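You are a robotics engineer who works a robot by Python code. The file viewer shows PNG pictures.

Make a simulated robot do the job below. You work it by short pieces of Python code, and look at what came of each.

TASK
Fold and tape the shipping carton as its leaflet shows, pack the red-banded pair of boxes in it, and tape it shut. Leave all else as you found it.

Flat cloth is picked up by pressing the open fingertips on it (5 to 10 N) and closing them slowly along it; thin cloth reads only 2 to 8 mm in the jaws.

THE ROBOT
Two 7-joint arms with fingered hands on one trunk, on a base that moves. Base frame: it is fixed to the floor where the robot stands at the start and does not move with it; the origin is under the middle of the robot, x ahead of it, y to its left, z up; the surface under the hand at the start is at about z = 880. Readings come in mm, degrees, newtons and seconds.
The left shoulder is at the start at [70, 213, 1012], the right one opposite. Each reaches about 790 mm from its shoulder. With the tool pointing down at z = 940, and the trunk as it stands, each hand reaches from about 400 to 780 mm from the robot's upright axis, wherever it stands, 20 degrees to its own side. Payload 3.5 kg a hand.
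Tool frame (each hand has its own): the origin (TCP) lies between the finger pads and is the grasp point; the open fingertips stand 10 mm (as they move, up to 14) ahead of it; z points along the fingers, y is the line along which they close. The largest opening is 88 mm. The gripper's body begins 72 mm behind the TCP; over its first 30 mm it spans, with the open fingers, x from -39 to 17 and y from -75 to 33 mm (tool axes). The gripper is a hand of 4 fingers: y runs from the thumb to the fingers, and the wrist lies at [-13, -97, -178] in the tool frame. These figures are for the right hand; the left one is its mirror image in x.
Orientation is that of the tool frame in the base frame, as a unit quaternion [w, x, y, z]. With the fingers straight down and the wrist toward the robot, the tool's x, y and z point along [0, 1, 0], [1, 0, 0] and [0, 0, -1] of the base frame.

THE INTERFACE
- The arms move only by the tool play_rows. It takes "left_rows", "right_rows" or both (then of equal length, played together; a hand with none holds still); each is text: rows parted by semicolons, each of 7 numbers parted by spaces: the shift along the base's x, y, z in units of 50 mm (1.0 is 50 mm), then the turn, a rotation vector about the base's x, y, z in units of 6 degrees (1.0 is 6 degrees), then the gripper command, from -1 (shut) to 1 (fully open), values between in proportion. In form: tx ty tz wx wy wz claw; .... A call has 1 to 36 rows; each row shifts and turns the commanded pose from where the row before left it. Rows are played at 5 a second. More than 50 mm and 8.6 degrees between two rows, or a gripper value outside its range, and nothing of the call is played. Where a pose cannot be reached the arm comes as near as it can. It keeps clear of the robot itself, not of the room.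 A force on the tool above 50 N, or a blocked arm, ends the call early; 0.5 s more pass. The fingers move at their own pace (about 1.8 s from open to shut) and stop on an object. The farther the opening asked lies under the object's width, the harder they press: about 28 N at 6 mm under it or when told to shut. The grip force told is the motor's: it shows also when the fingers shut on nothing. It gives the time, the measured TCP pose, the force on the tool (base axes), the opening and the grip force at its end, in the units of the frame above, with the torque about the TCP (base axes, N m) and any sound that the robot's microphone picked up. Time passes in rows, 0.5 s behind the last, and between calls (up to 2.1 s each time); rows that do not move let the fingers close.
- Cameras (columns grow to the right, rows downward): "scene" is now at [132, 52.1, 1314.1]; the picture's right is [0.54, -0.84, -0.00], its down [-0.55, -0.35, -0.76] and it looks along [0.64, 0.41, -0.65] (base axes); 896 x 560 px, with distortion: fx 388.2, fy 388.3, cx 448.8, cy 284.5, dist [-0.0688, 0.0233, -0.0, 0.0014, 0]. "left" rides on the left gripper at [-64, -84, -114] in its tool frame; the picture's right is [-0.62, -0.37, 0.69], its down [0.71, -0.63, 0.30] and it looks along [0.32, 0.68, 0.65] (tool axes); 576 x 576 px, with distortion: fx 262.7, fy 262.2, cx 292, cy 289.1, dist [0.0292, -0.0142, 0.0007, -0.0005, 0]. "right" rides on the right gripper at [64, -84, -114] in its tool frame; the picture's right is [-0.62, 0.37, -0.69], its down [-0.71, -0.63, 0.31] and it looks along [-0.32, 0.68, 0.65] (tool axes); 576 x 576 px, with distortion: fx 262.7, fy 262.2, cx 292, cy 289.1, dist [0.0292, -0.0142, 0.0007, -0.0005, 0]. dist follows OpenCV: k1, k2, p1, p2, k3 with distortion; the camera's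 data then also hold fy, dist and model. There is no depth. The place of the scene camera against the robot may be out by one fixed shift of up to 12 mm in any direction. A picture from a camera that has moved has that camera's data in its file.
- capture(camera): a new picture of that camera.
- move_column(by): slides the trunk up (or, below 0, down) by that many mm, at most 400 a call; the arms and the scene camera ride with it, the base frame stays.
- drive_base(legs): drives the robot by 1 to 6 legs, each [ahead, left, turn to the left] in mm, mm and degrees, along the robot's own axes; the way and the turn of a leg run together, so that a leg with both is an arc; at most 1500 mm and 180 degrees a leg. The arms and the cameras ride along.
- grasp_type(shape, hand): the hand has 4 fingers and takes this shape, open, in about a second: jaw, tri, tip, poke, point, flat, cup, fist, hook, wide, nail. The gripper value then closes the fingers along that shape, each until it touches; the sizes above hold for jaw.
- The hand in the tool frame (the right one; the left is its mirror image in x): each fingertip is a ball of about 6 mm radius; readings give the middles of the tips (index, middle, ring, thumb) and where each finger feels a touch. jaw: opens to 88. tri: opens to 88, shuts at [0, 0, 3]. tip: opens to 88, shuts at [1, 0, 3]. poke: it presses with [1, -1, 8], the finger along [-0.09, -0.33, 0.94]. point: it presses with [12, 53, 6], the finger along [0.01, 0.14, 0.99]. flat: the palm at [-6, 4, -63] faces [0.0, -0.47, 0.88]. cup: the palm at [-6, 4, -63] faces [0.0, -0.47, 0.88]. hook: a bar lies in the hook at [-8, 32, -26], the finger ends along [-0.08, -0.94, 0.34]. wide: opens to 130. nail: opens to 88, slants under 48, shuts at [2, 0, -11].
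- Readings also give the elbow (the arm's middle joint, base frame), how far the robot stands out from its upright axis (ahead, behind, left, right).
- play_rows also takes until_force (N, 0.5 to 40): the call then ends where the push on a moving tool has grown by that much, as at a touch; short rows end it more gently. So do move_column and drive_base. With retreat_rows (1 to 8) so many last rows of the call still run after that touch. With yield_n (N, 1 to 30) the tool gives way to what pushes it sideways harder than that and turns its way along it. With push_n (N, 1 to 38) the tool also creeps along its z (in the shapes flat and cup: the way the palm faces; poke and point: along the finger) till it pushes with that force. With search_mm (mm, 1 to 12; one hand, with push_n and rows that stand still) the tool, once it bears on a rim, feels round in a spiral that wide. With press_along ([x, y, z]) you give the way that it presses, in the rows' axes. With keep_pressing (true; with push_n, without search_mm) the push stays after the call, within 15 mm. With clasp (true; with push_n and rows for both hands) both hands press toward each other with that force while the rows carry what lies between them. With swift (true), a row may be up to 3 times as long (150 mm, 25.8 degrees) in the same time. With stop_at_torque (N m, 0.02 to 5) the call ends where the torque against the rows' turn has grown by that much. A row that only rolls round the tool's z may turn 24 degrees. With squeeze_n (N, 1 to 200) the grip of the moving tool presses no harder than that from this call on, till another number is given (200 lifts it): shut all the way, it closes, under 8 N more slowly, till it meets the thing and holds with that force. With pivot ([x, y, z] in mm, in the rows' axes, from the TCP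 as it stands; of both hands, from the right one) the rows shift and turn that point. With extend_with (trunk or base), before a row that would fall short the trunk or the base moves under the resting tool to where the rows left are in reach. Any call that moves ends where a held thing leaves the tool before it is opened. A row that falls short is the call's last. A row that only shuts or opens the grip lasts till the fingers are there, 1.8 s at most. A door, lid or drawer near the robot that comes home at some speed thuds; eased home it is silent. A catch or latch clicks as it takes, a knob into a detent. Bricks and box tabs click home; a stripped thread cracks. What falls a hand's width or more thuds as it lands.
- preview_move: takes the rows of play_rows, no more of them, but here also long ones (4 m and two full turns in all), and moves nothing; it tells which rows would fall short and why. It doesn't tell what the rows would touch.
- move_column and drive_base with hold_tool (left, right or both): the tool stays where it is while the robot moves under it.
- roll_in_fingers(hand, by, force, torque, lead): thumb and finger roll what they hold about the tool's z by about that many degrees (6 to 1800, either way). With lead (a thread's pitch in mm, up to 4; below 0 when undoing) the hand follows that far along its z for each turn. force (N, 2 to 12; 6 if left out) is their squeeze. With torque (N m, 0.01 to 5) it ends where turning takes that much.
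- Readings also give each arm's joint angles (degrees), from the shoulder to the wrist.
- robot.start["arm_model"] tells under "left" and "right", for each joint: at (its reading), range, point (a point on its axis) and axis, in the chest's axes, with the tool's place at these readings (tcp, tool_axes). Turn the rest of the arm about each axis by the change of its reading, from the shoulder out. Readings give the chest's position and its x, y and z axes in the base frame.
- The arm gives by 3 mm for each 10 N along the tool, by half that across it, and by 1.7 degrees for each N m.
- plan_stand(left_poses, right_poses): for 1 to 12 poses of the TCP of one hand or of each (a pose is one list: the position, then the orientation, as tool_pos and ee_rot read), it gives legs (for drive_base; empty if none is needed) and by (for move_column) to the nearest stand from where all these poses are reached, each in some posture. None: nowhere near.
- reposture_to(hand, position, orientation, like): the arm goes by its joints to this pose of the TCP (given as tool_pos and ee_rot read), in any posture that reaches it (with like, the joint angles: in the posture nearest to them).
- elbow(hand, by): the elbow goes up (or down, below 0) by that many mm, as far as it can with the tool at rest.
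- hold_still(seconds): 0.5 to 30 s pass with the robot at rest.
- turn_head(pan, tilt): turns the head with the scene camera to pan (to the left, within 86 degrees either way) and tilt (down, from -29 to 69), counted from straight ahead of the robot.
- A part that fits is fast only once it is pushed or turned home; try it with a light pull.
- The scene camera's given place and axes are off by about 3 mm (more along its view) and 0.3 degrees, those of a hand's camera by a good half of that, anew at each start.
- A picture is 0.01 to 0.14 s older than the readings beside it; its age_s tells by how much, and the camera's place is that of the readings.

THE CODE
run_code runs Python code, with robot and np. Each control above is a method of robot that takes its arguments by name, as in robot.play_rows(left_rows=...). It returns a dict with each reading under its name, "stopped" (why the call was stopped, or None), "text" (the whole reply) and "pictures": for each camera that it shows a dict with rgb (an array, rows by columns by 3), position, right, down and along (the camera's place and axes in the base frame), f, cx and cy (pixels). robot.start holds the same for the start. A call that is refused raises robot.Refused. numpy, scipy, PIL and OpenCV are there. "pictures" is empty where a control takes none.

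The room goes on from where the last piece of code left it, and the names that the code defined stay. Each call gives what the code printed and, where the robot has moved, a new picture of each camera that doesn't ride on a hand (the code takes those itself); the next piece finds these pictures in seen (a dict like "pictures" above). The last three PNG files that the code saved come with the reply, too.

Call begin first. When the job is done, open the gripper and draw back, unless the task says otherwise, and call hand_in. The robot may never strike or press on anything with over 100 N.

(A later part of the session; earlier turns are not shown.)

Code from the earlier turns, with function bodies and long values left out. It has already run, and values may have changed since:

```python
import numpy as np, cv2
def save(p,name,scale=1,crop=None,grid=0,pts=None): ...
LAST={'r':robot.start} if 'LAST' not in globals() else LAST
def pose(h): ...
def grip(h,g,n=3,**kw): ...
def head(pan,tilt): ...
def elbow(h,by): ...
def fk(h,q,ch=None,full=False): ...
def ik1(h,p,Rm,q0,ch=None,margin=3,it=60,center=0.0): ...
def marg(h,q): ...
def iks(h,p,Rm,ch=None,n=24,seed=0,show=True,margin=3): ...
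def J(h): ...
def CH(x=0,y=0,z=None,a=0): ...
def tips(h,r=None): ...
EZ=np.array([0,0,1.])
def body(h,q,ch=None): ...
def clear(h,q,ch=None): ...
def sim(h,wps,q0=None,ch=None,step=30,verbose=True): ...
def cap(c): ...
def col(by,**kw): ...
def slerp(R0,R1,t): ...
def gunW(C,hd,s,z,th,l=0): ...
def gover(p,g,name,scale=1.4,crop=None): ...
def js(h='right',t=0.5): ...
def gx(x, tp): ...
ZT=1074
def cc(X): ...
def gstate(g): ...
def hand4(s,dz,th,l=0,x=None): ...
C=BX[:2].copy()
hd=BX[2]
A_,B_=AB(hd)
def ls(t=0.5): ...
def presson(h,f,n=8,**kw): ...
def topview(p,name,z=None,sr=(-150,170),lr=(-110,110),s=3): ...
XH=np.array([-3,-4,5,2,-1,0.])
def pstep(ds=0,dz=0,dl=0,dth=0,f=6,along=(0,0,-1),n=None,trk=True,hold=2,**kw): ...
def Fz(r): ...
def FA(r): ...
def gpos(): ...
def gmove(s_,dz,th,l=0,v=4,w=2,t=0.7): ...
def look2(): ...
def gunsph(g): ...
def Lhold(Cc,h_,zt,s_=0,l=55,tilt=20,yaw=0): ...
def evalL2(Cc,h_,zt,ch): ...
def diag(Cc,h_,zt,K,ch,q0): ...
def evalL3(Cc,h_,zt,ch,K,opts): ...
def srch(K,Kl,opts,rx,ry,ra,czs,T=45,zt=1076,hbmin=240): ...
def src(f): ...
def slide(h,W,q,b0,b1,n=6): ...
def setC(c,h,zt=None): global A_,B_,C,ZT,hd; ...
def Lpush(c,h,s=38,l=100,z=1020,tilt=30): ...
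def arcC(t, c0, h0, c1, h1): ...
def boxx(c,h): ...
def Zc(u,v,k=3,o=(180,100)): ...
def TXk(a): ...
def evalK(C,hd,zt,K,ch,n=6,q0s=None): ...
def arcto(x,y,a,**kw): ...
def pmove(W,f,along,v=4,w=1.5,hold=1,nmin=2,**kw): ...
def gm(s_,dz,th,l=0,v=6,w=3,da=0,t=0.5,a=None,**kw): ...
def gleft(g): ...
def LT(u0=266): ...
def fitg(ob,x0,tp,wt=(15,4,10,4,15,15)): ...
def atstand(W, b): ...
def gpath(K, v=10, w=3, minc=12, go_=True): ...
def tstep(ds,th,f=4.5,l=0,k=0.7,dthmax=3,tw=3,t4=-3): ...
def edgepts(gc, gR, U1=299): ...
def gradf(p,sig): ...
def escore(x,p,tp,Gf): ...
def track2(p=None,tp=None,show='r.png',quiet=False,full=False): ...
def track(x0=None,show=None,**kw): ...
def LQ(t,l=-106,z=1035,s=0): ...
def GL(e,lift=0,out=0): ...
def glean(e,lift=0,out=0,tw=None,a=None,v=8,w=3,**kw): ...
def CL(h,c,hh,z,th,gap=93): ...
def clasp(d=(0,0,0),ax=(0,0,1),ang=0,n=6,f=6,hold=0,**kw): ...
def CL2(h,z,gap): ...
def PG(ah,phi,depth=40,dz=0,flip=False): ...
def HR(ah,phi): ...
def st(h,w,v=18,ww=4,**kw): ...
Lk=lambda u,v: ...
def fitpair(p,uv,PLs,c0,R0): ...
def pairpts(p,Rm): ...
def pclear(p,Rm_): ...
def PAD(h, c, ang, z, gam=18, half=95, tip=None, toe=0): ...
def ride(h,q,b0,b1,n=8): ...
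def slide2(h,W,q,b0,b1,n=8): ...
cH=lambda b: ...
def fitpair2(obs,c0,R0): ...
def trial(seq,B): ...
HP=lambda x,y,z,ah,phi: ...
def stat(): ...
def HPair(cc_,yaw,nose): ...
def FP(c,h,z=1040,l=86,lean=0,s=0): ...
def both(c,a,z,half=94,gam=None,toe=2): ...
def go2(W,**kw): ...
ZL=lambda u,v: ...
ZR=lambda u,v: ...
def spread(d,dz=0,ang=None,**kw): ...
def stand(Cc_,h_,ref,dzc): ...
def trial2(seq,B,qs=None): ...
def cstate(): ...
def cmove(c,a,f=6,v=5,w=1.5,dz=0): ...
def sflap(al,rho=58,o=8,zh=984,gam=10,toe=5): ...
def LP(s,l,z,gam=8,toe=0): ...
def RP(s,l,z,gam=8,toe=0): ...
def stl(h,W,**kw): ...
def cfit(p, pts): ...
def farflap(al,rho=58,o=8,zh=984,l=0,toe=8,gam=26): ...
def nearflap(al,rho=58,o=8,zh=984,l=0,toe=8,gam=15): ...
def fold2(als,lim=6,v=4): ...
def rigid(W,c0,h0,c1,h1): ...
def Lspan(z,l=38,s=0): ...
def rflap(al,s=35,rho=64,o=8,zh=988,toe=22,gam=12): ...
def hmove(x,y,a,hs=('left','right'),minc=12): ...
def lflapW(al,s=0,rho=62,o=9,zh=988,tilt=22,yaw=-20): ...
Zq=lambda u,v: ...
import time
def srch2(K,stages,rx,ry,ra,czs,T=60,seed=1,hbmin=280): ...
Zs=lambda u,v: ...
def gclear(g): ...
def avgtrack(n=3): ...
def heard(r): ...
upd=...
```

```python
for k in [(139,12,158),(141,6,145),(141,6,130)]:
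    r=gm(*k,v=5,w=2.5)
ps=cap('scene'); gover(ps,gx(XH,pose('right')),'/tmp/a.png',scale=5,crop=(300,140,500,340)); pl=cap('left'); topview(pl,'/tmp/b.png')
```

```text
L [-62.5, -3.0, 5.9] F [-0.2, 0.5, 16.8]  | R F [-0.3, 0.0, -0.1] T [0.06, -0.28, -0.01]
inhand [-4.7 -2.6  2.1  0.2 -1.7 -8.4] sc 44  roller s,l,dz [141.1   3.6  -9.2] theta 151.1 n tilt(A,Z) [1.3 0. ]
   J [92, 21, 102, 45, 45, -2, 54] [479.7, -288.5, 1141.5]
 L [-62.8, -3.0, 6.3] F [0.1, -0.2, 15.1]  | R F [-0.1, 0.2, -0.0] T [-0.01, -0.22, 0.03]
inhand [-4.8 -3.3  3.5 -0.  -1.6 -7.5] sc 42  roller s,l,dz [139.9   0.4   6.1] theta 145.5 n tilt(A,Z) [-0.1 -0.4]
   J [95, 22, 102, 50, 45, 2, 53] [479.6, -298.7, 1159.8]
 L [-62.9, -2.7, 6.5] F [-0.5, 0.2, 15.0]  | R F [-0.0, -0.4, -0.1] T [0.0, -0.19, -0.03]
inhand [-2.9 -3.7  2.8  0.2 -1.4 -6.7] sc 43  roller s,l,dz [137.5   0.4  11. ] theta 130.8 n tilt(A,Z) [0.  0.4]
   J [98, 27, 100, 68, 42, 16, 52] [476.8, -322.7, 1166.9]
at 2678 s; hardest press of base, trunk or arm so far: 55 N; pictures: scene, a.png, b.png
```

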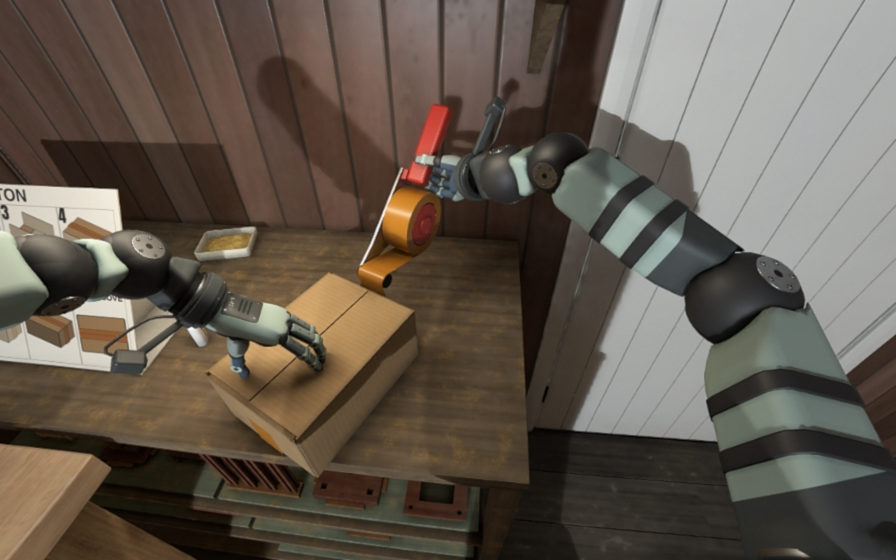

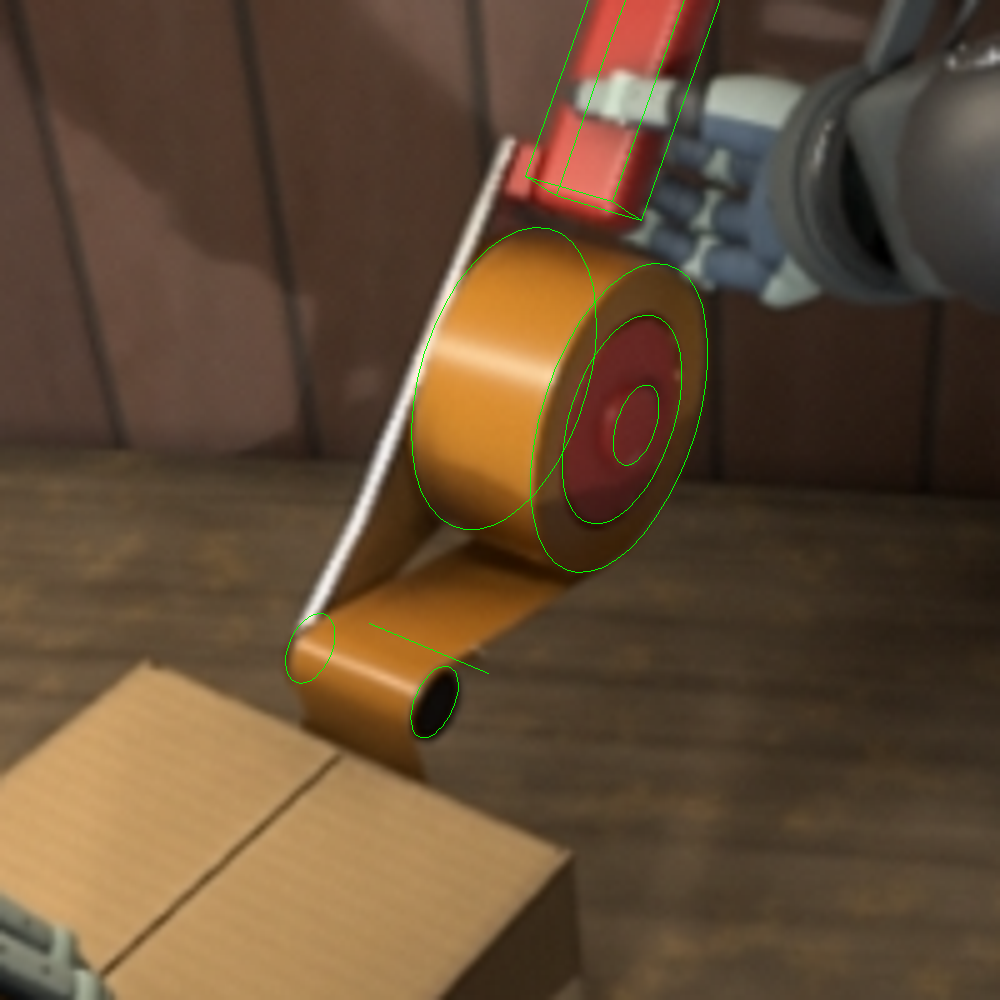

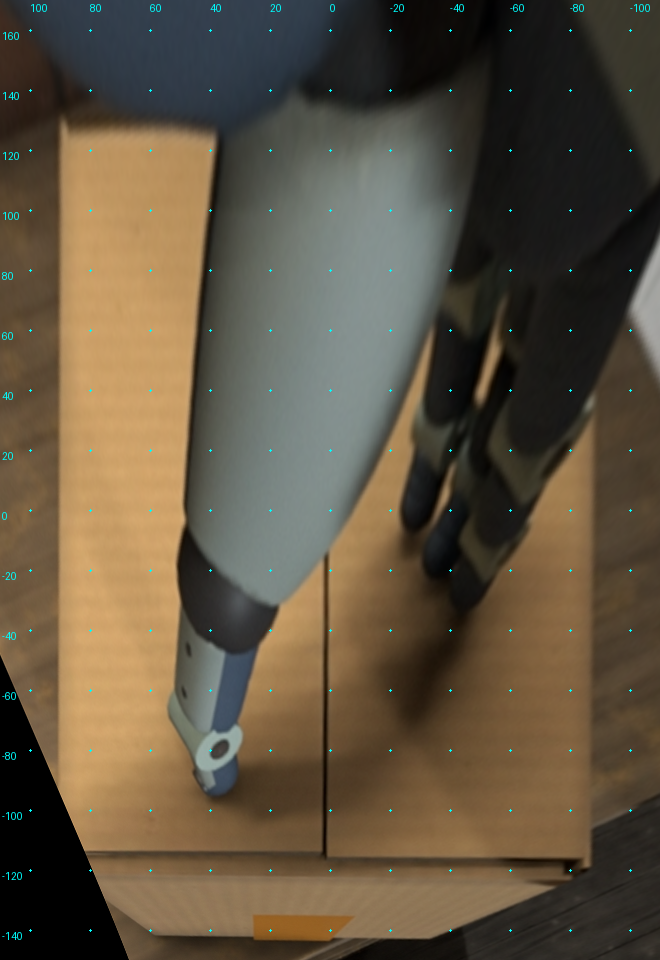

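```python
for k in [(141,6,116),(141,6,102),(141,7,90),(140,10,78),(136,18,68),(128,21,62)]:
    r=gm(*k,l=0.5,v=5,w=2.5)
print(gleft(gx(XH,pose('right'))),{k:round(v) for k,v in clear('right',J('right')).items() if v<80})
ps=cap('scene'); gover(ps,gx(XH,pose('right')),'/tmp/a.png',scale=4,crop=(230,100,500,370))
```

```text
L [-63.0, -3.0, 6.2] F [-1.0, -0.3, 14.9]  | R F [0.0, -0.1, 0.2] T [0.04, -0.06, 0.0]
inhand [-3.8 -3.2  2.   0.6 -1.5 -3.9] sc 47  roller s,l,dz [133.   -1.9  12.9] theta 119.1 n tilt(A,Z) [-0.5  0.1]
   J [102, 29, 96, 80, 39, 28, 48] [474.8, -332.4, 1181.6]
 L [-63.1, -3.0, 6.3] F [0.2, 0.2, 17.2]  | R F [0.1, 0.0, -0.2] T [-0.0, 0.01, 0.0]
inhand [-2.2 -4.1  3.1  0.5 -2.2 -1. ] sc 50  roller s,l,dz [132.3   0.8  11.9] theta 104.7 n tilt(A,Z) [-0.  -0.7]
   J [103, 29, 91, 91, 31, 44, 38] [474.6, -330.4, 1190.3]
 L [-63.1, -3.1, 6.2] F [0.6, -0.1, 16.5]  | R F [-0.1, -0.1, 0.1] T [-0.04, 0.04, 0.04]
inhand [-0.2 -3.4  1.9  0.2 -1.9  0.7] sc 51  roller s,l,dz [135.6  -0.1   9.3] theta 91.7 n tilt(A,Z) [0.2 0.2]
   J [108, 29, 81, 100, 18, 56, 27] [467.8, -335.7, 1206.9]
 L [-62.9, -2.7, 6.1] F [0.9, 0.5, 16.0]  | R F [0.5, -0.0, 0.0] T [-0.01, 0.12, 0.04]
inhand [ 1.2 -5.   3.3  0.5 -1.4  4.9] sc 54  roller s,l,dz [124.7   3.5   8.4] theta 82.1 n tilt(A,Z) [-0.5  0.4]
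   J [116, 24, 66, 104, 2, 64, 17] [458.2, -315.7, 1237.5]
 L [-62.2, -3.5, 6.9] F [1.2, -1.0, 16.2]  | R F [-0.2, 0.0, -0.0] T [0.04, 0.23, 0.0]
inhand [-2.8 -3.7  2.6  0.2 -0.9  5.9] sc 55  roller s,l,dz [131.    0.   15.5] theta 69.2 n tilt(A,Z) [0.1 0.6]
   J [127, 15, 50, 108, -12, 73, 11] [430.7, -280.4, 1288.5]
 L [-62.4, -3.3, 7.1] F [0.4, -0.9, 15.1]  | R F [0.5, 0.4, 0.1] T [0.01, 0.19, 0.01]
inhand [-0.8 -4.4  3.8  0.  -0.4  7. ] sc 55  roller s,l,dz [125.1   3.6  21.8] theta 62.7 n tilt(A,Z) [-0.1  0.4]
   J [132, 7, 43, 109, -16, 77, 11] [404.2, -248.5, 1311.0]
107 {}
at 2709 s; hardest press of base, trunk or arm so far: 55 N; pictures: scene, a.png
```

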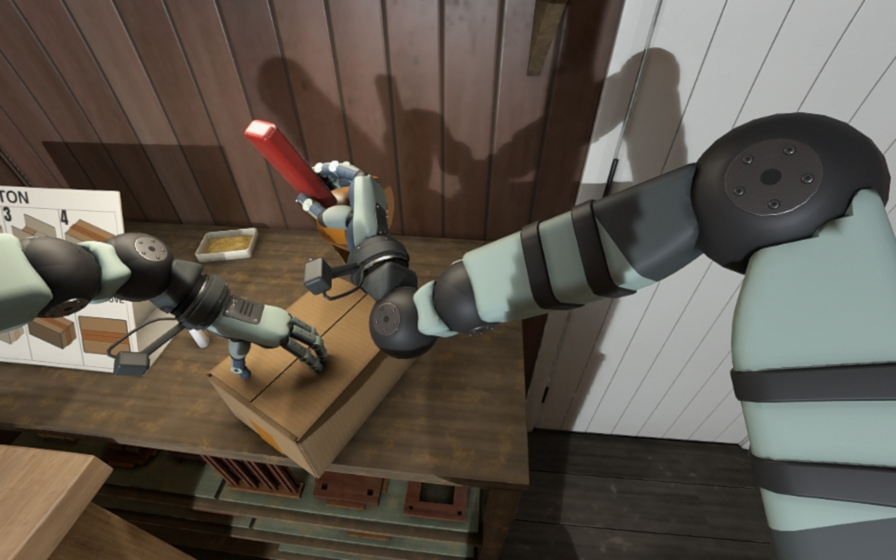

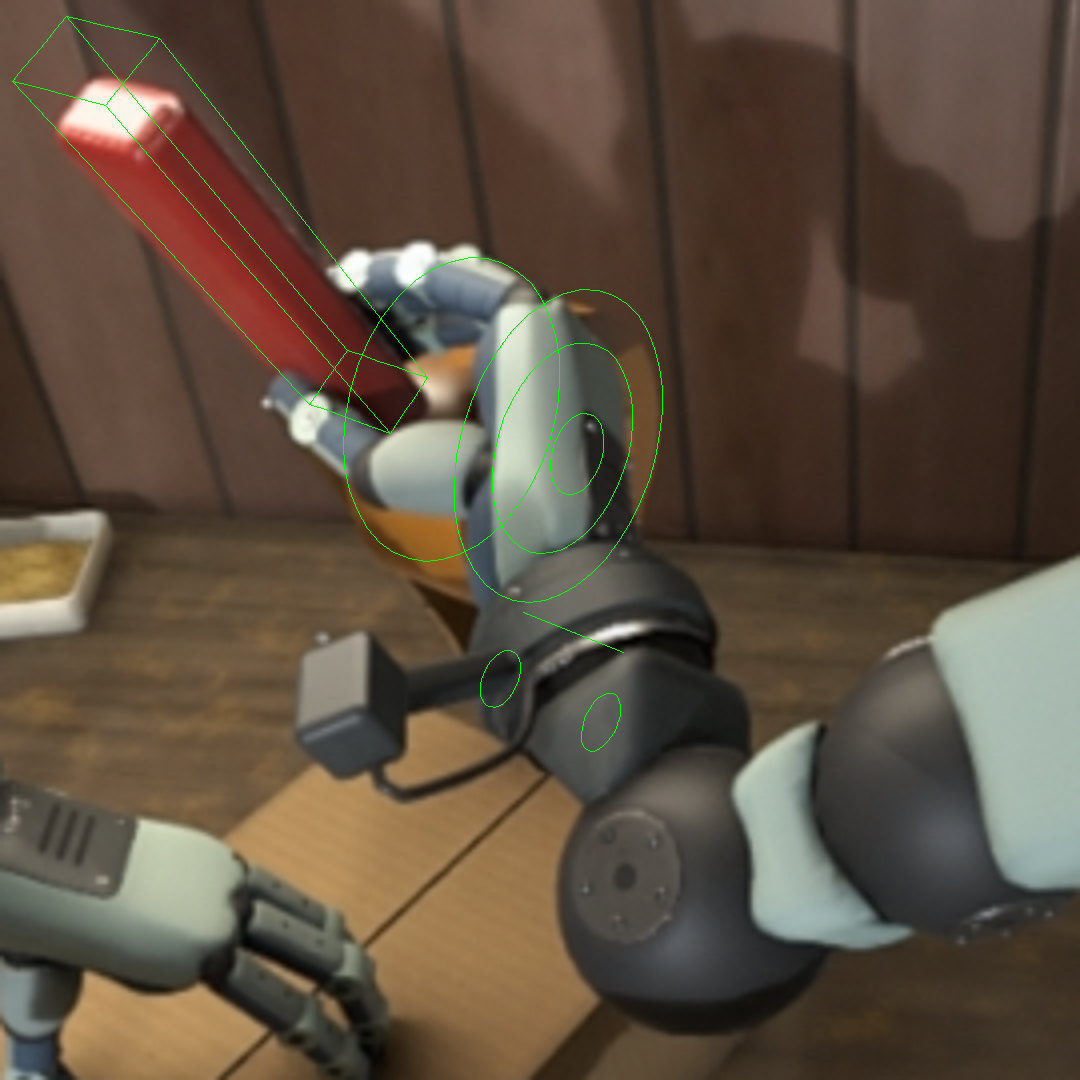

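```python
r=gm(98,16,62,l=0.5,v=4,w=2)
h=tstep(1,62,f=0.99+0.01,l=0.5); print(h)
save(cap('right'),'/tmp/b.png',scale=1.4)
```

```text
L [-63.5, -3.2, 6.5] F [-0.3, -0.9, 15.6]  | R F [0.1, -0.1, 0.0] T [-0.02, 0.21, -0.01]
inhand [-0.3 -4.3  5.3  0.2  0.2  9.9] sc 57  roller s,l,dz [90.3  4.9 13.1] theta 64.9 n tilt(A,Z) [-0.7  0.4]
   J [131, 6, 47, 112, -14, 81, 8] [411.0, -241.9, 1300.6]
 L [-61.4, -3.3, 7.4] F [0.6, -1.8, 14.5]  | R F [0.2, -0.2, 0.3] T [-0.01, 0.18, 0.0]
inhand [-1.1 -2.7  3.5  0.1 -1.3 11.8] sc 57  roller s,l,dz [84.3  5.5 12. ] theta 64.3 n tilt(A,Z) [-0.9  1.5]
None
at 2720 s; hardest press of base, trunk or arm so far: 55 N; pictures: scene, b.png
```

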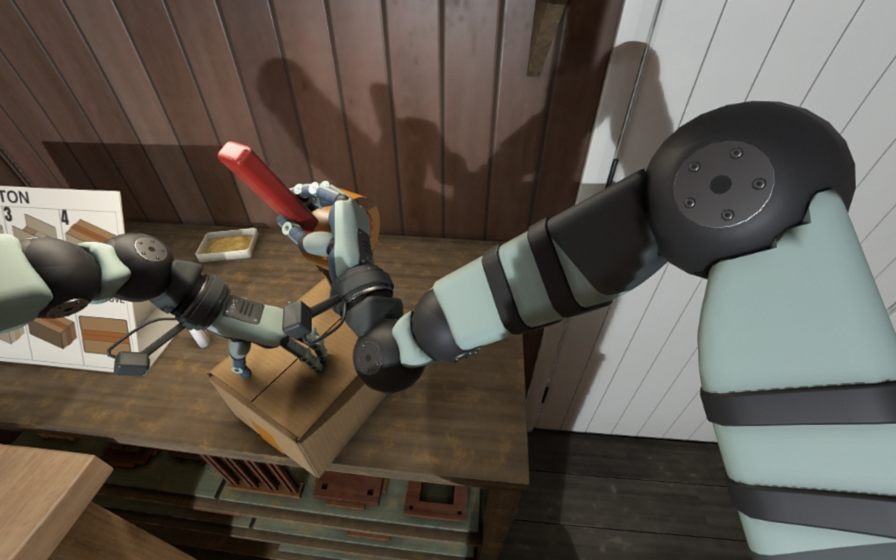

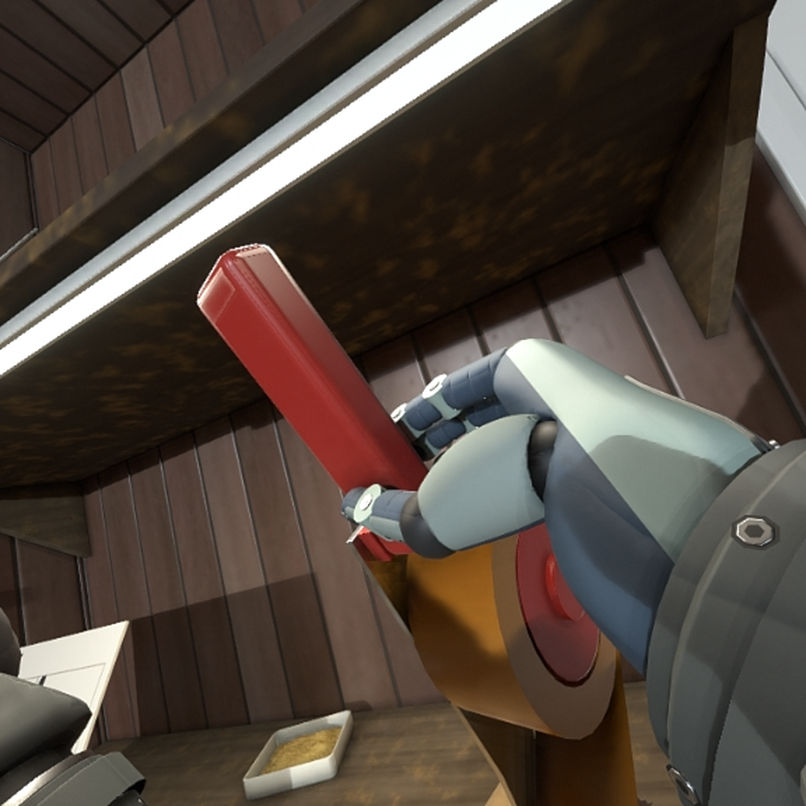

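```python
h=tstep(3,62,f=2,l=0.5); print(h)
```

```text
L [-62.6, -3.4, 6.8] F [0.8, -0.8, 15.4]  | R F [-0.3, -0.4, 0.5] T [-0.0, 0.24, -0.02]
inhand [ 0.5 -3.7  2.9  0.4 -1.4 11.9] sc 58  roller s,l,dz [86.9  6.8 11.8] theta 61.9 n tilt(A,Z) [-1.3  1.6]
None
at 2724 s; hardest press of base, trunk or arm so far: 55 N; pictures: scene
```

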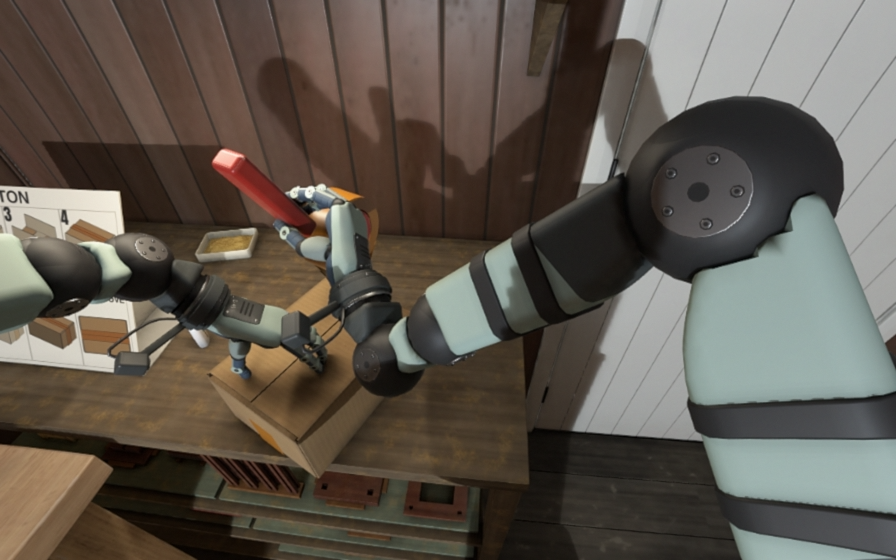

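```python
h=tstep(3,62,f=4,l=0.5); print(h)
h=tstep(3,62,f=4,l=0.5); print(h)
```

```text
L [-64.0, -2.3, 6.5] F [-0.1, -1.0, 15.2]  | R F [-0.3, -0.2, 1.4] T [-0.01, 0.13, 0.0]
inhand [-1.1 -2.8  3.4  0.2 -1.2 10.4] sc 58  roller s,l,dz [96.2  9.3 11.7] theta 60.2 n tilt(A,Z) [-1.3  1.9]
None
 L [-62.7, -2.7, 6.4] F [0.3, -0.0, 16.5]  | R F [-0.2, 0.1, 2.3] T [-0.03, 0.08, -0.01]
inhand [-2.5 -2.2  3.   0.3 -1.4  7.6] sc 55  roller s,l,dz [109.1   6.8  10.6] theta 59.2 n tilt(A,Z) [-1.   1.9]
None
at 2732 s; hardest press of base, trunk or arm so far: 55 N; pictures: scene
```

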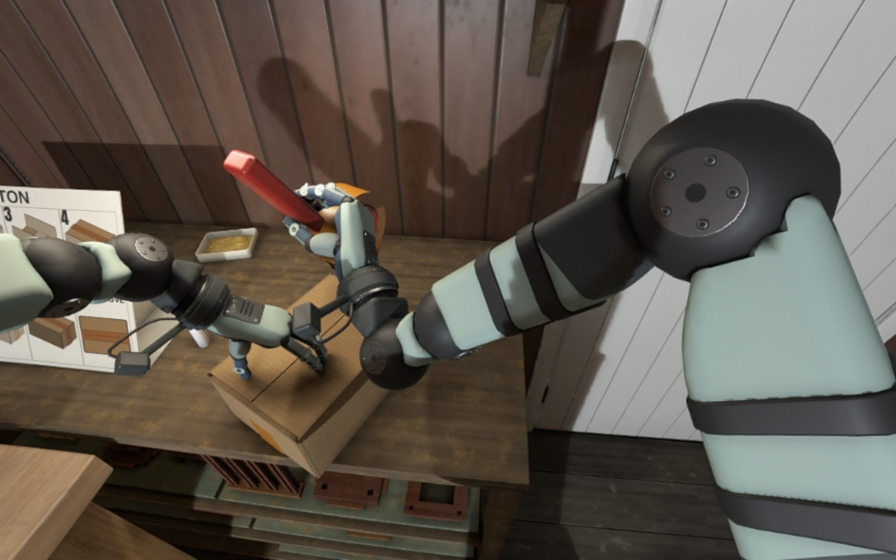

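```python
h=tstep(-9,60,f=4.5,l=0); print(h)
```

```text
[ heard rip ]
 L [-63.2, -2.5, 6.5] F [0.4, 0.3, 16.6]  | R F [-0.6, 0.5, 4.3] T [-0.05, -0.03, -0.01]
inhand [-1.7 -4.   3.7  0.2 -1.8  4.8] sc 53  roller s,l,dz [108.6   8.4  10.3] theta 56.9 n tilt(A,Z) [-1.3  1.8]
rip
at 2736 s; hardest press of base, trunk or arm so far: 55 N; pictures: scene
```

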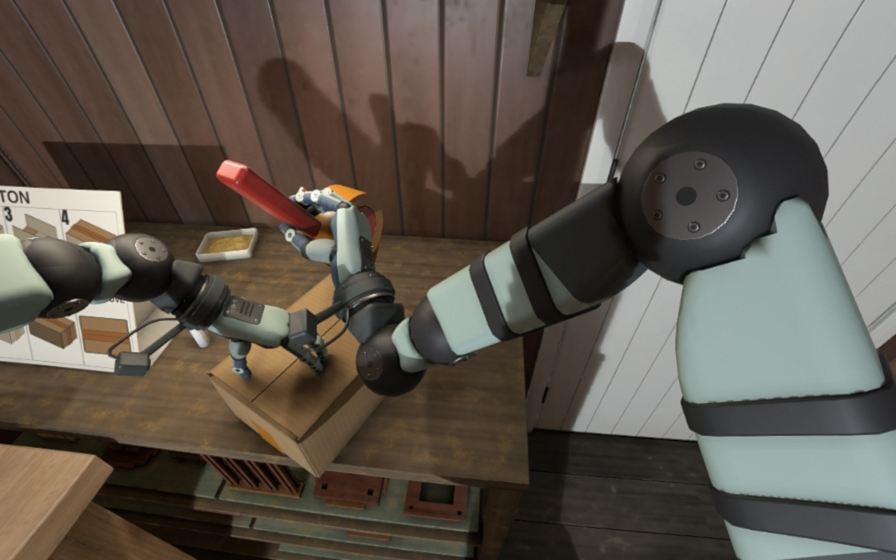

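```python
RIPS=[108.6]
def run(s_end,f=5,th=57,ds=-12,l=0,nmax=8,gl=22):
    for i in range(nmax):
        s0=gpos()[0]
        if s0[0]<=s_end: break
        h=tstep(ds,th,f=f,l=l); s1=gpos()[0]; d=gleft(gx(XH,pose('right')))
        if h: RIPS.append(round(s1[0],1))
        print('    ->',h,'gleft',d,np.round(J('right')).astype(int).tolist())
        if h and h!='rip': print('!!!',h); break
        if d<gl or LAST['r']['stopped']: break
        if RIPS[-1]-s1[0]>27: print('missed?'); break
    print(RIPS)
run(55)
```

```text
L [-63.1, -2.4, 6.7] F [0.2, 0.3, 16.6]  | R F [-0.4, 0.1, 5.2] T [-0.03, -0.15, 0.01]
inhand [-2.1 -3.8  2.4  0.4 -1.2  1.6] sc 51  roller s,l,dz [106.3   7.   10.3] theta 53.9 n tilt(A,Z) [-1.5  1.8]
    -> None gleft 67 [135, -4, 38, 112, -19, 88, 16]
 L [-63.1, -2.2, 5.0] F [0.4, 0.1, 16.7]  | R F [-0.3, 0.5, 6.3] T [-0.03, -0.32, 0.02]
inhand [-3.2 -4.5  3.6  0.2 -1.3 -1.4] sc 49  roller s,l,dz [103.7   7.6  10.1] theta 53.7 n tilt(A,Z) [-1.  2.]
    -> None gleft 64 [132, -1, 42, 112, -18, 88, 13]
   [ heard rip ]
 L [-63.1, -2.1, 5.0] F [0.3, -0.4, 16.4]  | R F [-0.3, -0.0, 6.0] T [-0.02, -0.38, 0.02]
inhand [-2.1 -3.6  3.6  0.6 -2.  -3.6] sc 47  roller s,l,dz [99.9  7.3 10. ] theta 54.4 n tilt(A,Z) [-1.4  1.7]
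    -> rip gleft 63 [130, 1, 44, 112, -19, 88, 12]
 L [-63.3, -2.0, 5.0] F [0.2, 0.4, 16.7]  | R F [0.4, 0.0, 6.6] T [-0.02, -0.44, 0.0]
inhand [-2.4 -3.7  3.6  0.2 -1.4 -5.4] sc 44  roller s,l,dz [94.6  7.5 11.1] theta 54.8 n tilt(A,Z) [-0.7  1.8]
    -> None gleft 59 [127, 4, 50, 113, -18, 88, 8]
 L [-64.7, -4.4, 5.9] F [0.2, -0.1, 15.7]  | R F [0.7, -0.2, 6.8] T [-0.0, -0.48, 0.06]
inhand [-1.8 -5.   3.6  0.3 -2.  -6.3] sc 42  roller s,l,dz [85.5  6.9 11. ] theta 56.2 n tilt(A,Z) [-0.5  1.5]
    -> None gleft 54 [125, 5, 53, 113, -18, 88, 6]
   [ heard rip ]
 L [-64.4, -4.4, 6.1] F [0.4, 0.5, 16.7]  | R F [0.9, 0.3, 7.2] T [-0.0, -0.5, -0.02]
inhand [-2.5 -5.   2.7  0.  -1.2 -7.3] sc 41  roller s,l,dz [76.1  7.6 10.7] theta 56.0 n tilt(A,Z) [-1.   2.3]
    -> rip gleft 45 [124, 5, 55, 114, -17, 89, 4]
 L [-64.3, -4.5, 6.0] F [0.5, 0.0, 16.6]  | R F [0.8, -0.2, 7.3] T [0.01, -0.53, -0.03]
inhand [-3.  -3.   3.1  1.  -1.7 -7.8] sc 40  roller s,l,dz [66.8  5.1  9.9] theta 56.4 n tilt(A,Z) [-1.9  1. ]
    -> None gleft 36 [122, 5, 58, 114, -17, 89, 2]
   [ heard rip ]
 L [-64.5, -4.3, 6.0] F [0.8, 0.8, 16.5]  | R F [0.7, -0.1, 7.4] T [0.01, -0.49, 0.01]
inhand [-1.1 -2.9  1.7  0.  -1.8 -8.8] sc 39  roller s,l,dz [55.9  5.2 11.8] theta 56.2 n tilt(A,Z) [-0.4  1.7]
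    -> rip gleft 26 [120, 4, 61, 114, -17, 92, 0]
[108.6, np.float64(99.9), np.float64(76.1), np.float64(55.9)]
at 2765 s; hardest press of base, trunk or arm so far: 55 N; pictures: scene
```

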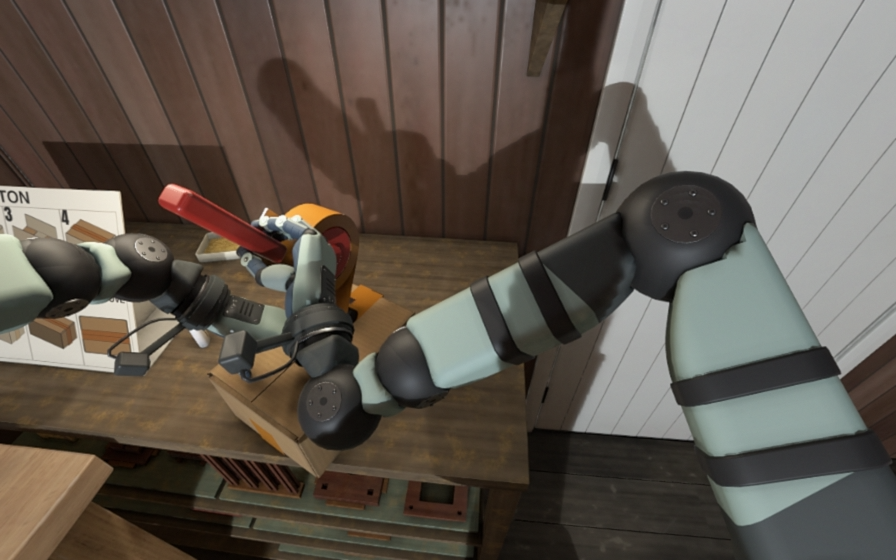

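```python
def lpathclear(Ws,g=None):
    g=g or gx(XH,pose('right')); G_,rg=gunsph(g); q=J('left'); XR,rR=body('right',J('right')); p0,R0=pose('left'); out=[]
    for W in Ws:
        m=999; m2=999
        for t_ in np.linspace(0,1,5)[1:]:
            Wt=(p0+(W[0]-p0)*t_,slerp(R0,W[1],t_)); q,e=ik1('left',Wt[0],Wt[1],q,None,margin=2,it=20,center=3); X,rr=body('left',q)
            X=np.vstack([X,Wt[0]+np.array([[9,20,-45],[9,0,0],[0,-20,-30]])@Wt[1].T]); rr=np.r_[rr,24,18,14]
            m=min(m,(np.linalg.norm(X[:,None]-G_[None],axis=2)-rr[:,None]-rg[None]).min()); m2=min(m2,(np.linalg.norm(X[:,None]-XR[None],axis=2)-rr[:,None]-rR[None]).min())
        p0,R0=W; out.append((round(m),round(m2),round(e),round(marg('left',q))))
    print(out,np.round(q).astype(int).tolist())
WL=pose('left'); WS=Lhold(C,hd,ZT,-20,60,20,30)
W1=(WL[0]+EZ*14-A_*6,WL[1]); W2=(WL[0]+EZ*18-A_*25+B_*85,WL[1]); W3=(WS[0]+EZ*22+B_*10,WS[1])
lpathclear([W1,W2,W3,WS])
for s_ in (30,0,-30,-60,-90):
    g_=gunW(C,hd,s_,ZT+11,56,3); G_,rg=gunsph(g_); X=WS[0]+np.array([[9,20,-45],[9,0,0],[0,-20,-30],[10,-5,-85],[10,-50,-115]])@WS[1].T; rr=np.array([24,18,14,30,40]); print(s_,np.round([cc(x)[1] for x in X]-rr))
    break
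```

```text
[(28, 67, 0, 26), (36, 86, 0, 31), (21, 137, 0, 34), (22, 138, 0, 38)] [112, 36, 41, 62, -16, -77, -90]
30 [ 38.  46.  71.  64. 100.]
at 2765 s; hardest press of base, trunk or arm so far: 55 N; pictures: none, as the robot has not moved
```

```python
WS=Lhold(C,hd,ZT,-20,64,20,30); W3=(WS[0]+EZ*22+B_*10,WS[1])
stl('left',[W1],v=5); ps1=cap('scene')
stl('left',[W2],v=10,until_force=3); r=grip('left',-0.95,n=6,quiet=True)
stl('left',[W3,(WS[0]+EZ*4,WS[1])],v=8,until_force=3)
r=presson('left',13,press_along=[0,0,-1]); r=ls(); print(np.round([cc(x) for x in tips('left')]))
pl=cap('left'); topview(pl,'/tmp/b.png'); save(pl,'/tmp/a.png',scale=1.6); gstate(track(show=None))
```

```text
left tips [[-43, -45, 1001], [-32, -37, 1000], [-21, -28, 1001], [-101, 37, 1002]] F(A,B,z) [ 0.2  0.3 -0.1] [144, 30, 20, 100, -2, -50, -91] {} None
   left tips [[-63, 39, 1016], [-51, 47, 1015], [-41, 57, 1017], [-121, 120, 1016]] F(A,B,z) [0.2 0.1 0. ] [141, 34, 15, 85, -4, -63, -96] {} None
   left tips [[-20, 55, 1001], [-9, 63, 1002], [2, 70, 1004], [-23, 70, 997]] F(A,B,z) [0.3 0.4 1.3] [113, 36, 42, 63, -13, -77, -92] {} None
 L [-21.5, 66.2, 10.6] F [0.3, 2.7, 14.1]  | R F [0.4, 0.3, 6.9] T [0.0, -0.46, 0.02]
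[[ -21.   56. 1001.]
 [ -10.   65. 1003.]
 [   1.   71. 1004.]
 [ -24.   71.  998.]]
inhand [-0.7 -4.1  2.2  0.2 -1.5 -8.9] sc 42  roller s,l,dz [56.1  6.2 12.1] theta 56.1 n tilt(A,Z) [-0.7  1.8]
at 2786 s; hardest press of base, trunk or arm so far: 55 N; pictures: scene, b.png, a.png
```

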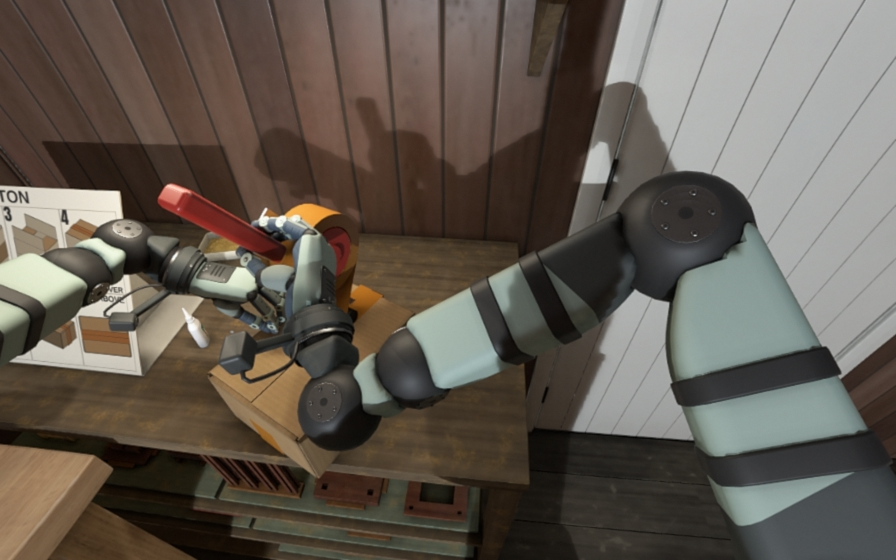

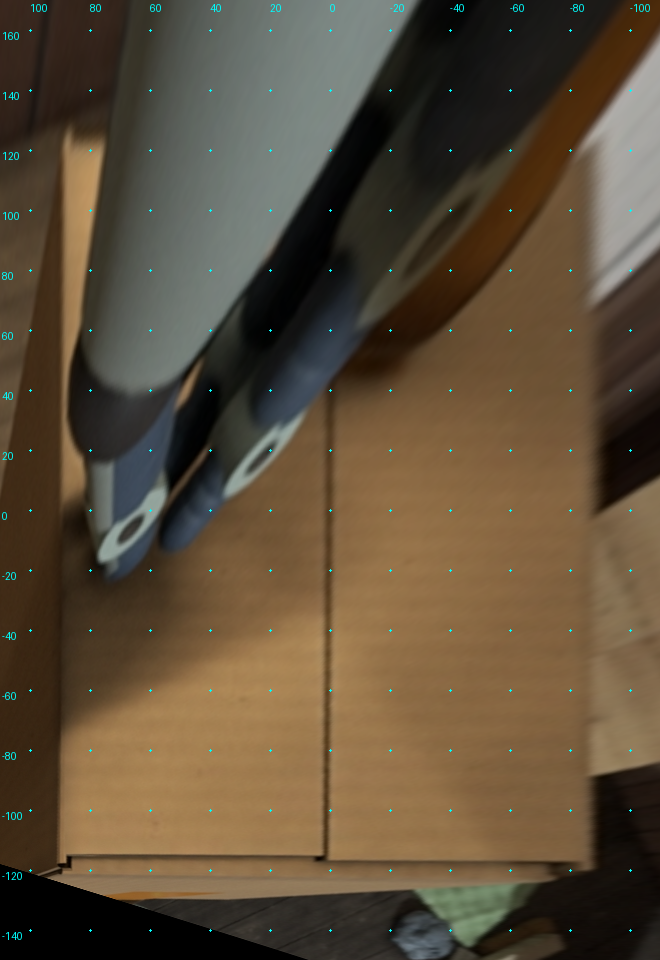

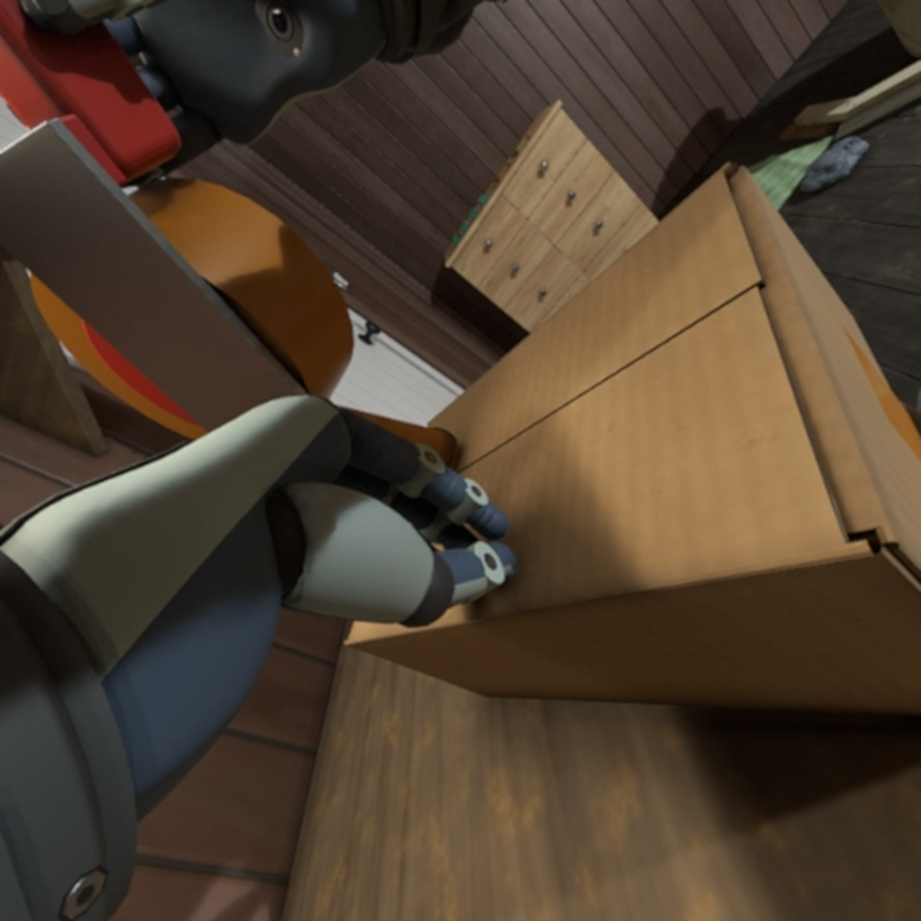

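```python
K2=[(0,12,56,-8),(-110,12,56,-8),(-108,13,42,4),(-108,13,28,4),(-112,13,0,4),(-120,13,-21,4),(-134,-3,-27,4),(-136,-53,-27,0)]
def W2s(K): 
    out=[]
    for s_,dz,th,a in K:
        x=np.array(XH,float); x[5]=a; x[4]=-2; out.append(hand4(s_,dz,th,0,x))
    return out
WK=W2s(K2); B0=tuple(LAST['r']['robot x, y, heading'])+(LAST['r']['chest position'][2],); WR=pose('right'); WLn=pose('left')
def slideq(h,W,q,b0,b1,n=6):
    mm=999; me=0
    for t_ in np.linspace(0,1,n+1)[1:]:
        b=np.array(b0)+(np.array(b1)-np.array(b0))*t_; q,e=ik1(h,W[0],W[1],q,CH(b[0],b[1],b[3],b[2]),margin=2,it=14,center=3); mm=min(mm,marg(h,q)); me=max(me,e)
    return q,me,mm
rng=np.random.RandomState(2); res_=[]; t0=time.time()
while time.time()-t0<60:
    b=(rng.uniform(-230,-110),rng.uniform(-60,90),rng.uniform(-15,12),rng.choice([1010,1040,1070,1100]))
    ql,el,ml=slideq('left',WLn,J('left'),B0,b)
    if el>2 or ml<10: continue
    q,e,m=slideq('right',WR,J('right'),B0,b); q2,e2,m2,mc=sim('right',WK,q,cH(b),step=45,verbose=False)
    hb=min(np.linalg.norm((w[0]+w[1]@np.array(a))[:2]-np.array(b[:2])) for w in WK for a in ([0,0,0],[64,-84,-114],[-13,-97,-178],[100,0,0]))
    res_.append((min(ml,m,m2)-10*(e+e2)-max(0,290-hb)/3,b,round(ml),round(m),round(m2),round(hb),np.round(ql).astype(int).tolist(),np.round(q).astype(int).tolist(),np.round(q2).astype(int).tolist(),round(min(mc.values()))))
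res_.sort(key=lambda x:-x[0]); print(len(res_))
for x in res_[:6]: print(round(x[0]),np.round(x[1]),*x[2:])
print({k:round(v) for k,v in gclear(gunW(C,hd,-136,ZT-53,-27)).items() if v<150})
```

```text
141
7 [-193.   56.  -14. 1010.] 30 13 7 322 [116, 39, 44, 32, -4, -82, -78] [111, -10, 69, 49, -16, 13, 11] [68, -10, 57, 72, -64, -24, -121] 143
6 [-171.   81.  -11. 1070.] 40 22 6 293 [118, 41, 41, 53, -7, -66, -80] [117, -1, 51, 70, -29, 28, 16] [59, -2, 57, 74, -63, -31, -129] 143
6 [-171.   77.   -6. 1010.] 33 31 6 294 [114, 29, 49, 35, -4, -78, -76] [118, 9, 64, 75, -17, 25, 10] [71, 4, 55, 91, -64, -19, -133] 143
6 [-183.   79.  -15. 1100.] 41 14 6 305 [116, 46, 39, 53, -8, -65, -82] [112, -9, 47, 59, -32, 26, 20] [51, -9, 61, 57, -63, -42, -123] 143
5 [-194.   76.  -11. 1040.] 30 21 5 317 [111, 33, 48, 32, -5, -78, -78] [114, -2, 59, 60, -23, 20, 15] [65, -3, 57, 74, -65, -27, -125] 143
5 [-177.   83.   -8. 1100.] 40 22 5 299 [109, 35, 46, 45, -8, -68, -80] [118, -1, 40, 72, -35, 34, 20] [54, 0, 59, 69, -64, -36, -129] 143
{'table': 54, 'bench2': 120}
at 2786 s; hardest press of base, trunk or arm so far: 55 N; pictures: none, as the robot has not moved
```

```python
for b in [(-171,70,-6,1040),(-174,55,-4,1043),(-160,60,-8,1070)]:
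    print(b); q,e,m=slideq('right',WR,J('right'),B0,b)
    S=[q]+sorted(iks('right',*WR,cH(b),n=16,show=False),key=lambda s_:s_[2])
    for q0 in S:
        if abs(q0[4])>70 or q0[2]<30: continue
        q=q0; ms=[]
        for W in WK: q,e2,m2,mc=sim('right',[W],q,cH(b),step=45,verbose=False); ms.append(round(m2-10*e2))
        print('  ',np.round(q0).astype(int).tolist(),round(fk('right',q0,cH(b),True)[2][3][2]),ms,np.round(q).astype(int).tolist())
```

```text
(-171, 70, -6, 1040)
   [119, 7, 57, 76, -23, 29, 12] 1170 [32, 33, 9, 6, 7, 16, 20, 20] [66, 2, 56, 84, -64, -23, -133]
   [125, 3, 45, 75, -26, 32, 23] 1195 [27, 29, 4, -334, -442, 11, 18, 18] [66, 2, 54, 84, -65, -22, -133]
   [114, 10, 66, 76, -20, 27, 4] 1148 [34, 34, 13, 5, 7, 16, 20, 20] [66, 2, 56, 84, -64, -23, -133]
   [102, 12, 85, 77, -14, 23, -13] 1098 [37, 34, 22, 10, 10, 17, 20, 20] [65, 2, 56, 84, -64, -23, -134]
   [84, 9, 113, 77, -2, 20, -37] 1023 [34, 34, 32, 22, 19, 21, 23, 22] [65, 3, 57, 85, -62, -24, -134]
(-174, 55, -4, 1043)
   [118, 8, 57, 76, -22, 30, 12] 1171 [32, 33, 8, 6, 7, 15, 19, 20] [65, 2, 56, 82, -64, -22, -134]
   [132, -5, 31, 75, -26, 39, 40] 1223 [19, 23, 4, -308, -589, 11, 17, 18] [66, 1, 55, 82, -66, -21, -133]
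   [125, 3, 45, 75, -25, 34, 24] 1198 [27, 29, 3, -308, -589, 11, 17, 18] [66, 1, 55, 82, -66, -21, -133]
   [113, 10, 66, 76, -20, 28, 4] 1149 [34, 34, 11, 6, 7, 15, 19, 20] [65, 2, 56, 82, -64, -22, -134]
   [101, 13, 85, 77, -14, 24, -14] 1098 [37, 35, 20, 8, 8, 16, 20, 20] [65, 2, 56, 82, -64, -22, -134]
   [84, 10, 113, 77, -3, 22, -38] 1025 [34, 34, 31, 20, 18, 20, 22, 21] [64, 2, 58, 83, -63, -23, -134]
(-160, 60, -8, 1070)
   [119, 2, 52, 76, -27, 33, 14] 1196 [26, 27, -72, -383, -405, 12, 18, 19] [60, -2, 55, 77, -65, -26, -133]
   [111, 6, 64, 77, -24, 29, 2] 1166 [30, 30, 5, 6, 8, 17, 21, 21] [59, -2, 56, 77, -63, -27, -134]
   [100, 9, 81, 77, -19, 25, -14] 1119 [33, 31, 14, 8, 9, 17, 21, 21] [59, -2, 56, 77, -63, -27, -134]
   [80, 6, 112, 78, -6, 21, -41] 1031 [31, 30, 27, 21, 20, 22, 23, 22] [59, -1, 58, 78, -61, -28, -135]
at 2786 s; hardest press of base, trunk or arm so far: 55 N; pictures: none, as the robot has not moved
```

```python
r=arcto(-65,-40,8,hold_tool='both'); r=ls(); gstate(track(show=None)); print(np.round(J('left')),np.round(J('right')))
r=col(-45,hold_tool='both'); r=ls()
r=arcto(-171,68,-6,hold_tool='both'); r=ls(); gstate(track(show=None)); print(np.round(J('left')),np.round(J('right')))
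```

```text
base [-60.2, -30.8, 8.3] None
 L [-21.0, 68.2, 10.7] F [2.9, -2.4, 13.1]  | R F [0.7, -0.3, 7.1] T [-0.02, -0.41, -0.01]
inhand [ 0.2 -5.3  3.2  0.1 -3.5 -6.1] sc 41  roller s,l,dz [46.1  5.3 10.9] theta 58.4 n tilt(A,Z) [0.5 0.4]
[112.  36.  43.  62. -11. -67. -87.] [133.   0.  36. 107. -32.  71.  16.]
   > left_touch: [-, -, -, [-3.6, -8.6, 9.4]]
   > right_touch: [[4.2, 8.2, 2.6], [-9.1, 10.6, 3.2], [-22.3, 10.6, -2.4], [0.6, -14.1, 4.3]]
   > hardest press of base, trunk or arm so far: 55 N
   > stops so far: 4, the hardest at 51 N
chest [-60.1, -33.9, 1081.8] [-645.0, 195.0]
 L [-21.1, 65.4, 9.0] F [3.7, -2.6, 13.0]  | R F [0.5, 0.0, 6.9] T [-0.02, -0.31, 0.01]
base [-172.2, 66.3, -6.0] None
 L [-21.5, 66.5, 10.2] F [3.3, -0.8, 13.2]  | R F [-0.3, -0.0, 7.1] T [-0.01, -0.24, -0.02]
inhand [-1.8 -2.5  3.3 -0.1 -1.6 -6.4] sc 39  roller s,l,dz [47.4 11.5 11.3] theta 57.8 n tilt(A,Z) [-0.8  2.3]
[110.  34.  47.  43.  -6. -71. -81.] [122.  -0.  41.  76. -32.  38.  21.]
at 2797 s; hardest press of base, trunk or arm so far: 55 N; pictures: scene
```

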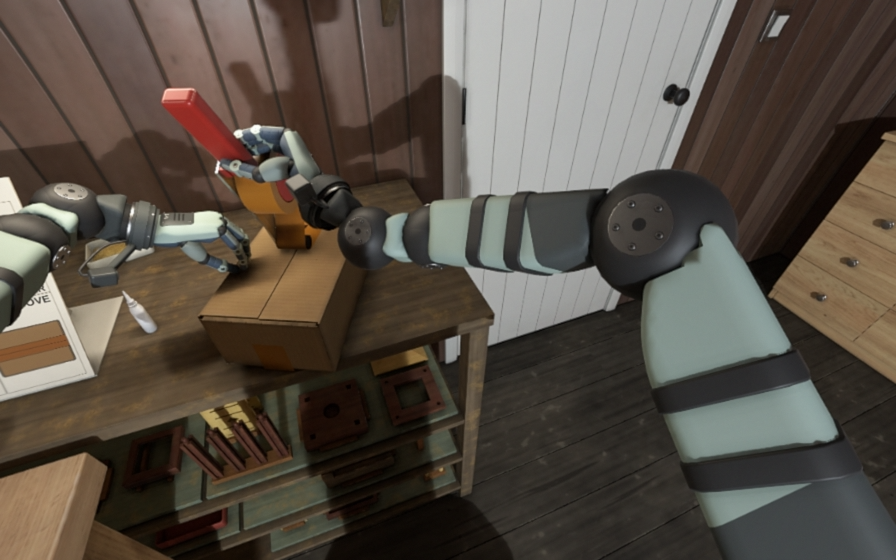

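```python
r=col(-40,hold_tool='both'); r=elbow('right',-120); r=ls(); g=avgtrack(2); print(np.round(J('right')))
head(14,42)
pl=cap('left'); topview(pl,'/tmp/b.png',sr=(-140,80)); ps=cap('scene'); gover(ps,g,'/tmp/a.png',scale=6,crop=(330,160,530,340))
```

```text
[ heard rip ]
   > left_touch: [-, -, -, [-2.9, -8.6, 9.7]]
   > right_touch: [[3.8, 7.9, 2.8], [-9.0, 9.1, 3.4], [-23.7, 10.5, -2.7], [0.9, -13.8, 2.5]]
   > heard: rip
   > hardest press of base, trunk or arm so far: 55 N
   > stops so far: 4, the hardest at 51 N
chest [-171.7, 64.3, 1042.7] [-606.0, 234.0]
   > left_touch: [-, -, -, [-3.5, -9.7, 8.4]]
   > right_touch: [[5.1, 7.6, 3.5], [-8.7, 8.9, 2.9], [-23.6, 11.6, -1.6], [1.2, -13.5, 2.9]]
   > hardest press of base, trunk or arm so far: 55 N
   > stops so far: 4, the hardest at 51 N
elbow [163.6, -213.1, 1079.2]
 R pos [ 464.4  162.2 1188.5] y [0.85, -0.3, 0.43] z [0.31, 0.95, 0.06] F [-0.8, 0.9, 2.6] T [-0.09, -0.17, -0.01] w 13.1 g 21.0 J [96, 11, 93, 77, -12, 22, -21]
 L [-22.7, 66.9, 9.9] F [3.1, -1.5, 12.9]  | R F [-0.0, -0.1, 6.8] T [-0.05, -0.24, 0.02]
avg [-1.2 -4.1  2.6  0.3 -1.8 -5.9] [0.2 0.1 0.1 0.  0.3 0.1]
 roller s,l,dz [45.8 10.  12.3] theta 58.3 n tilt(A,Z) [-0.9  2. ]
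[ 96.  11.  93.  77. -12.  22. -21.]
at 2802 s; hardest press of base, trunk or arm so far: 55 N; pictures: scene, b.png, a.png
```

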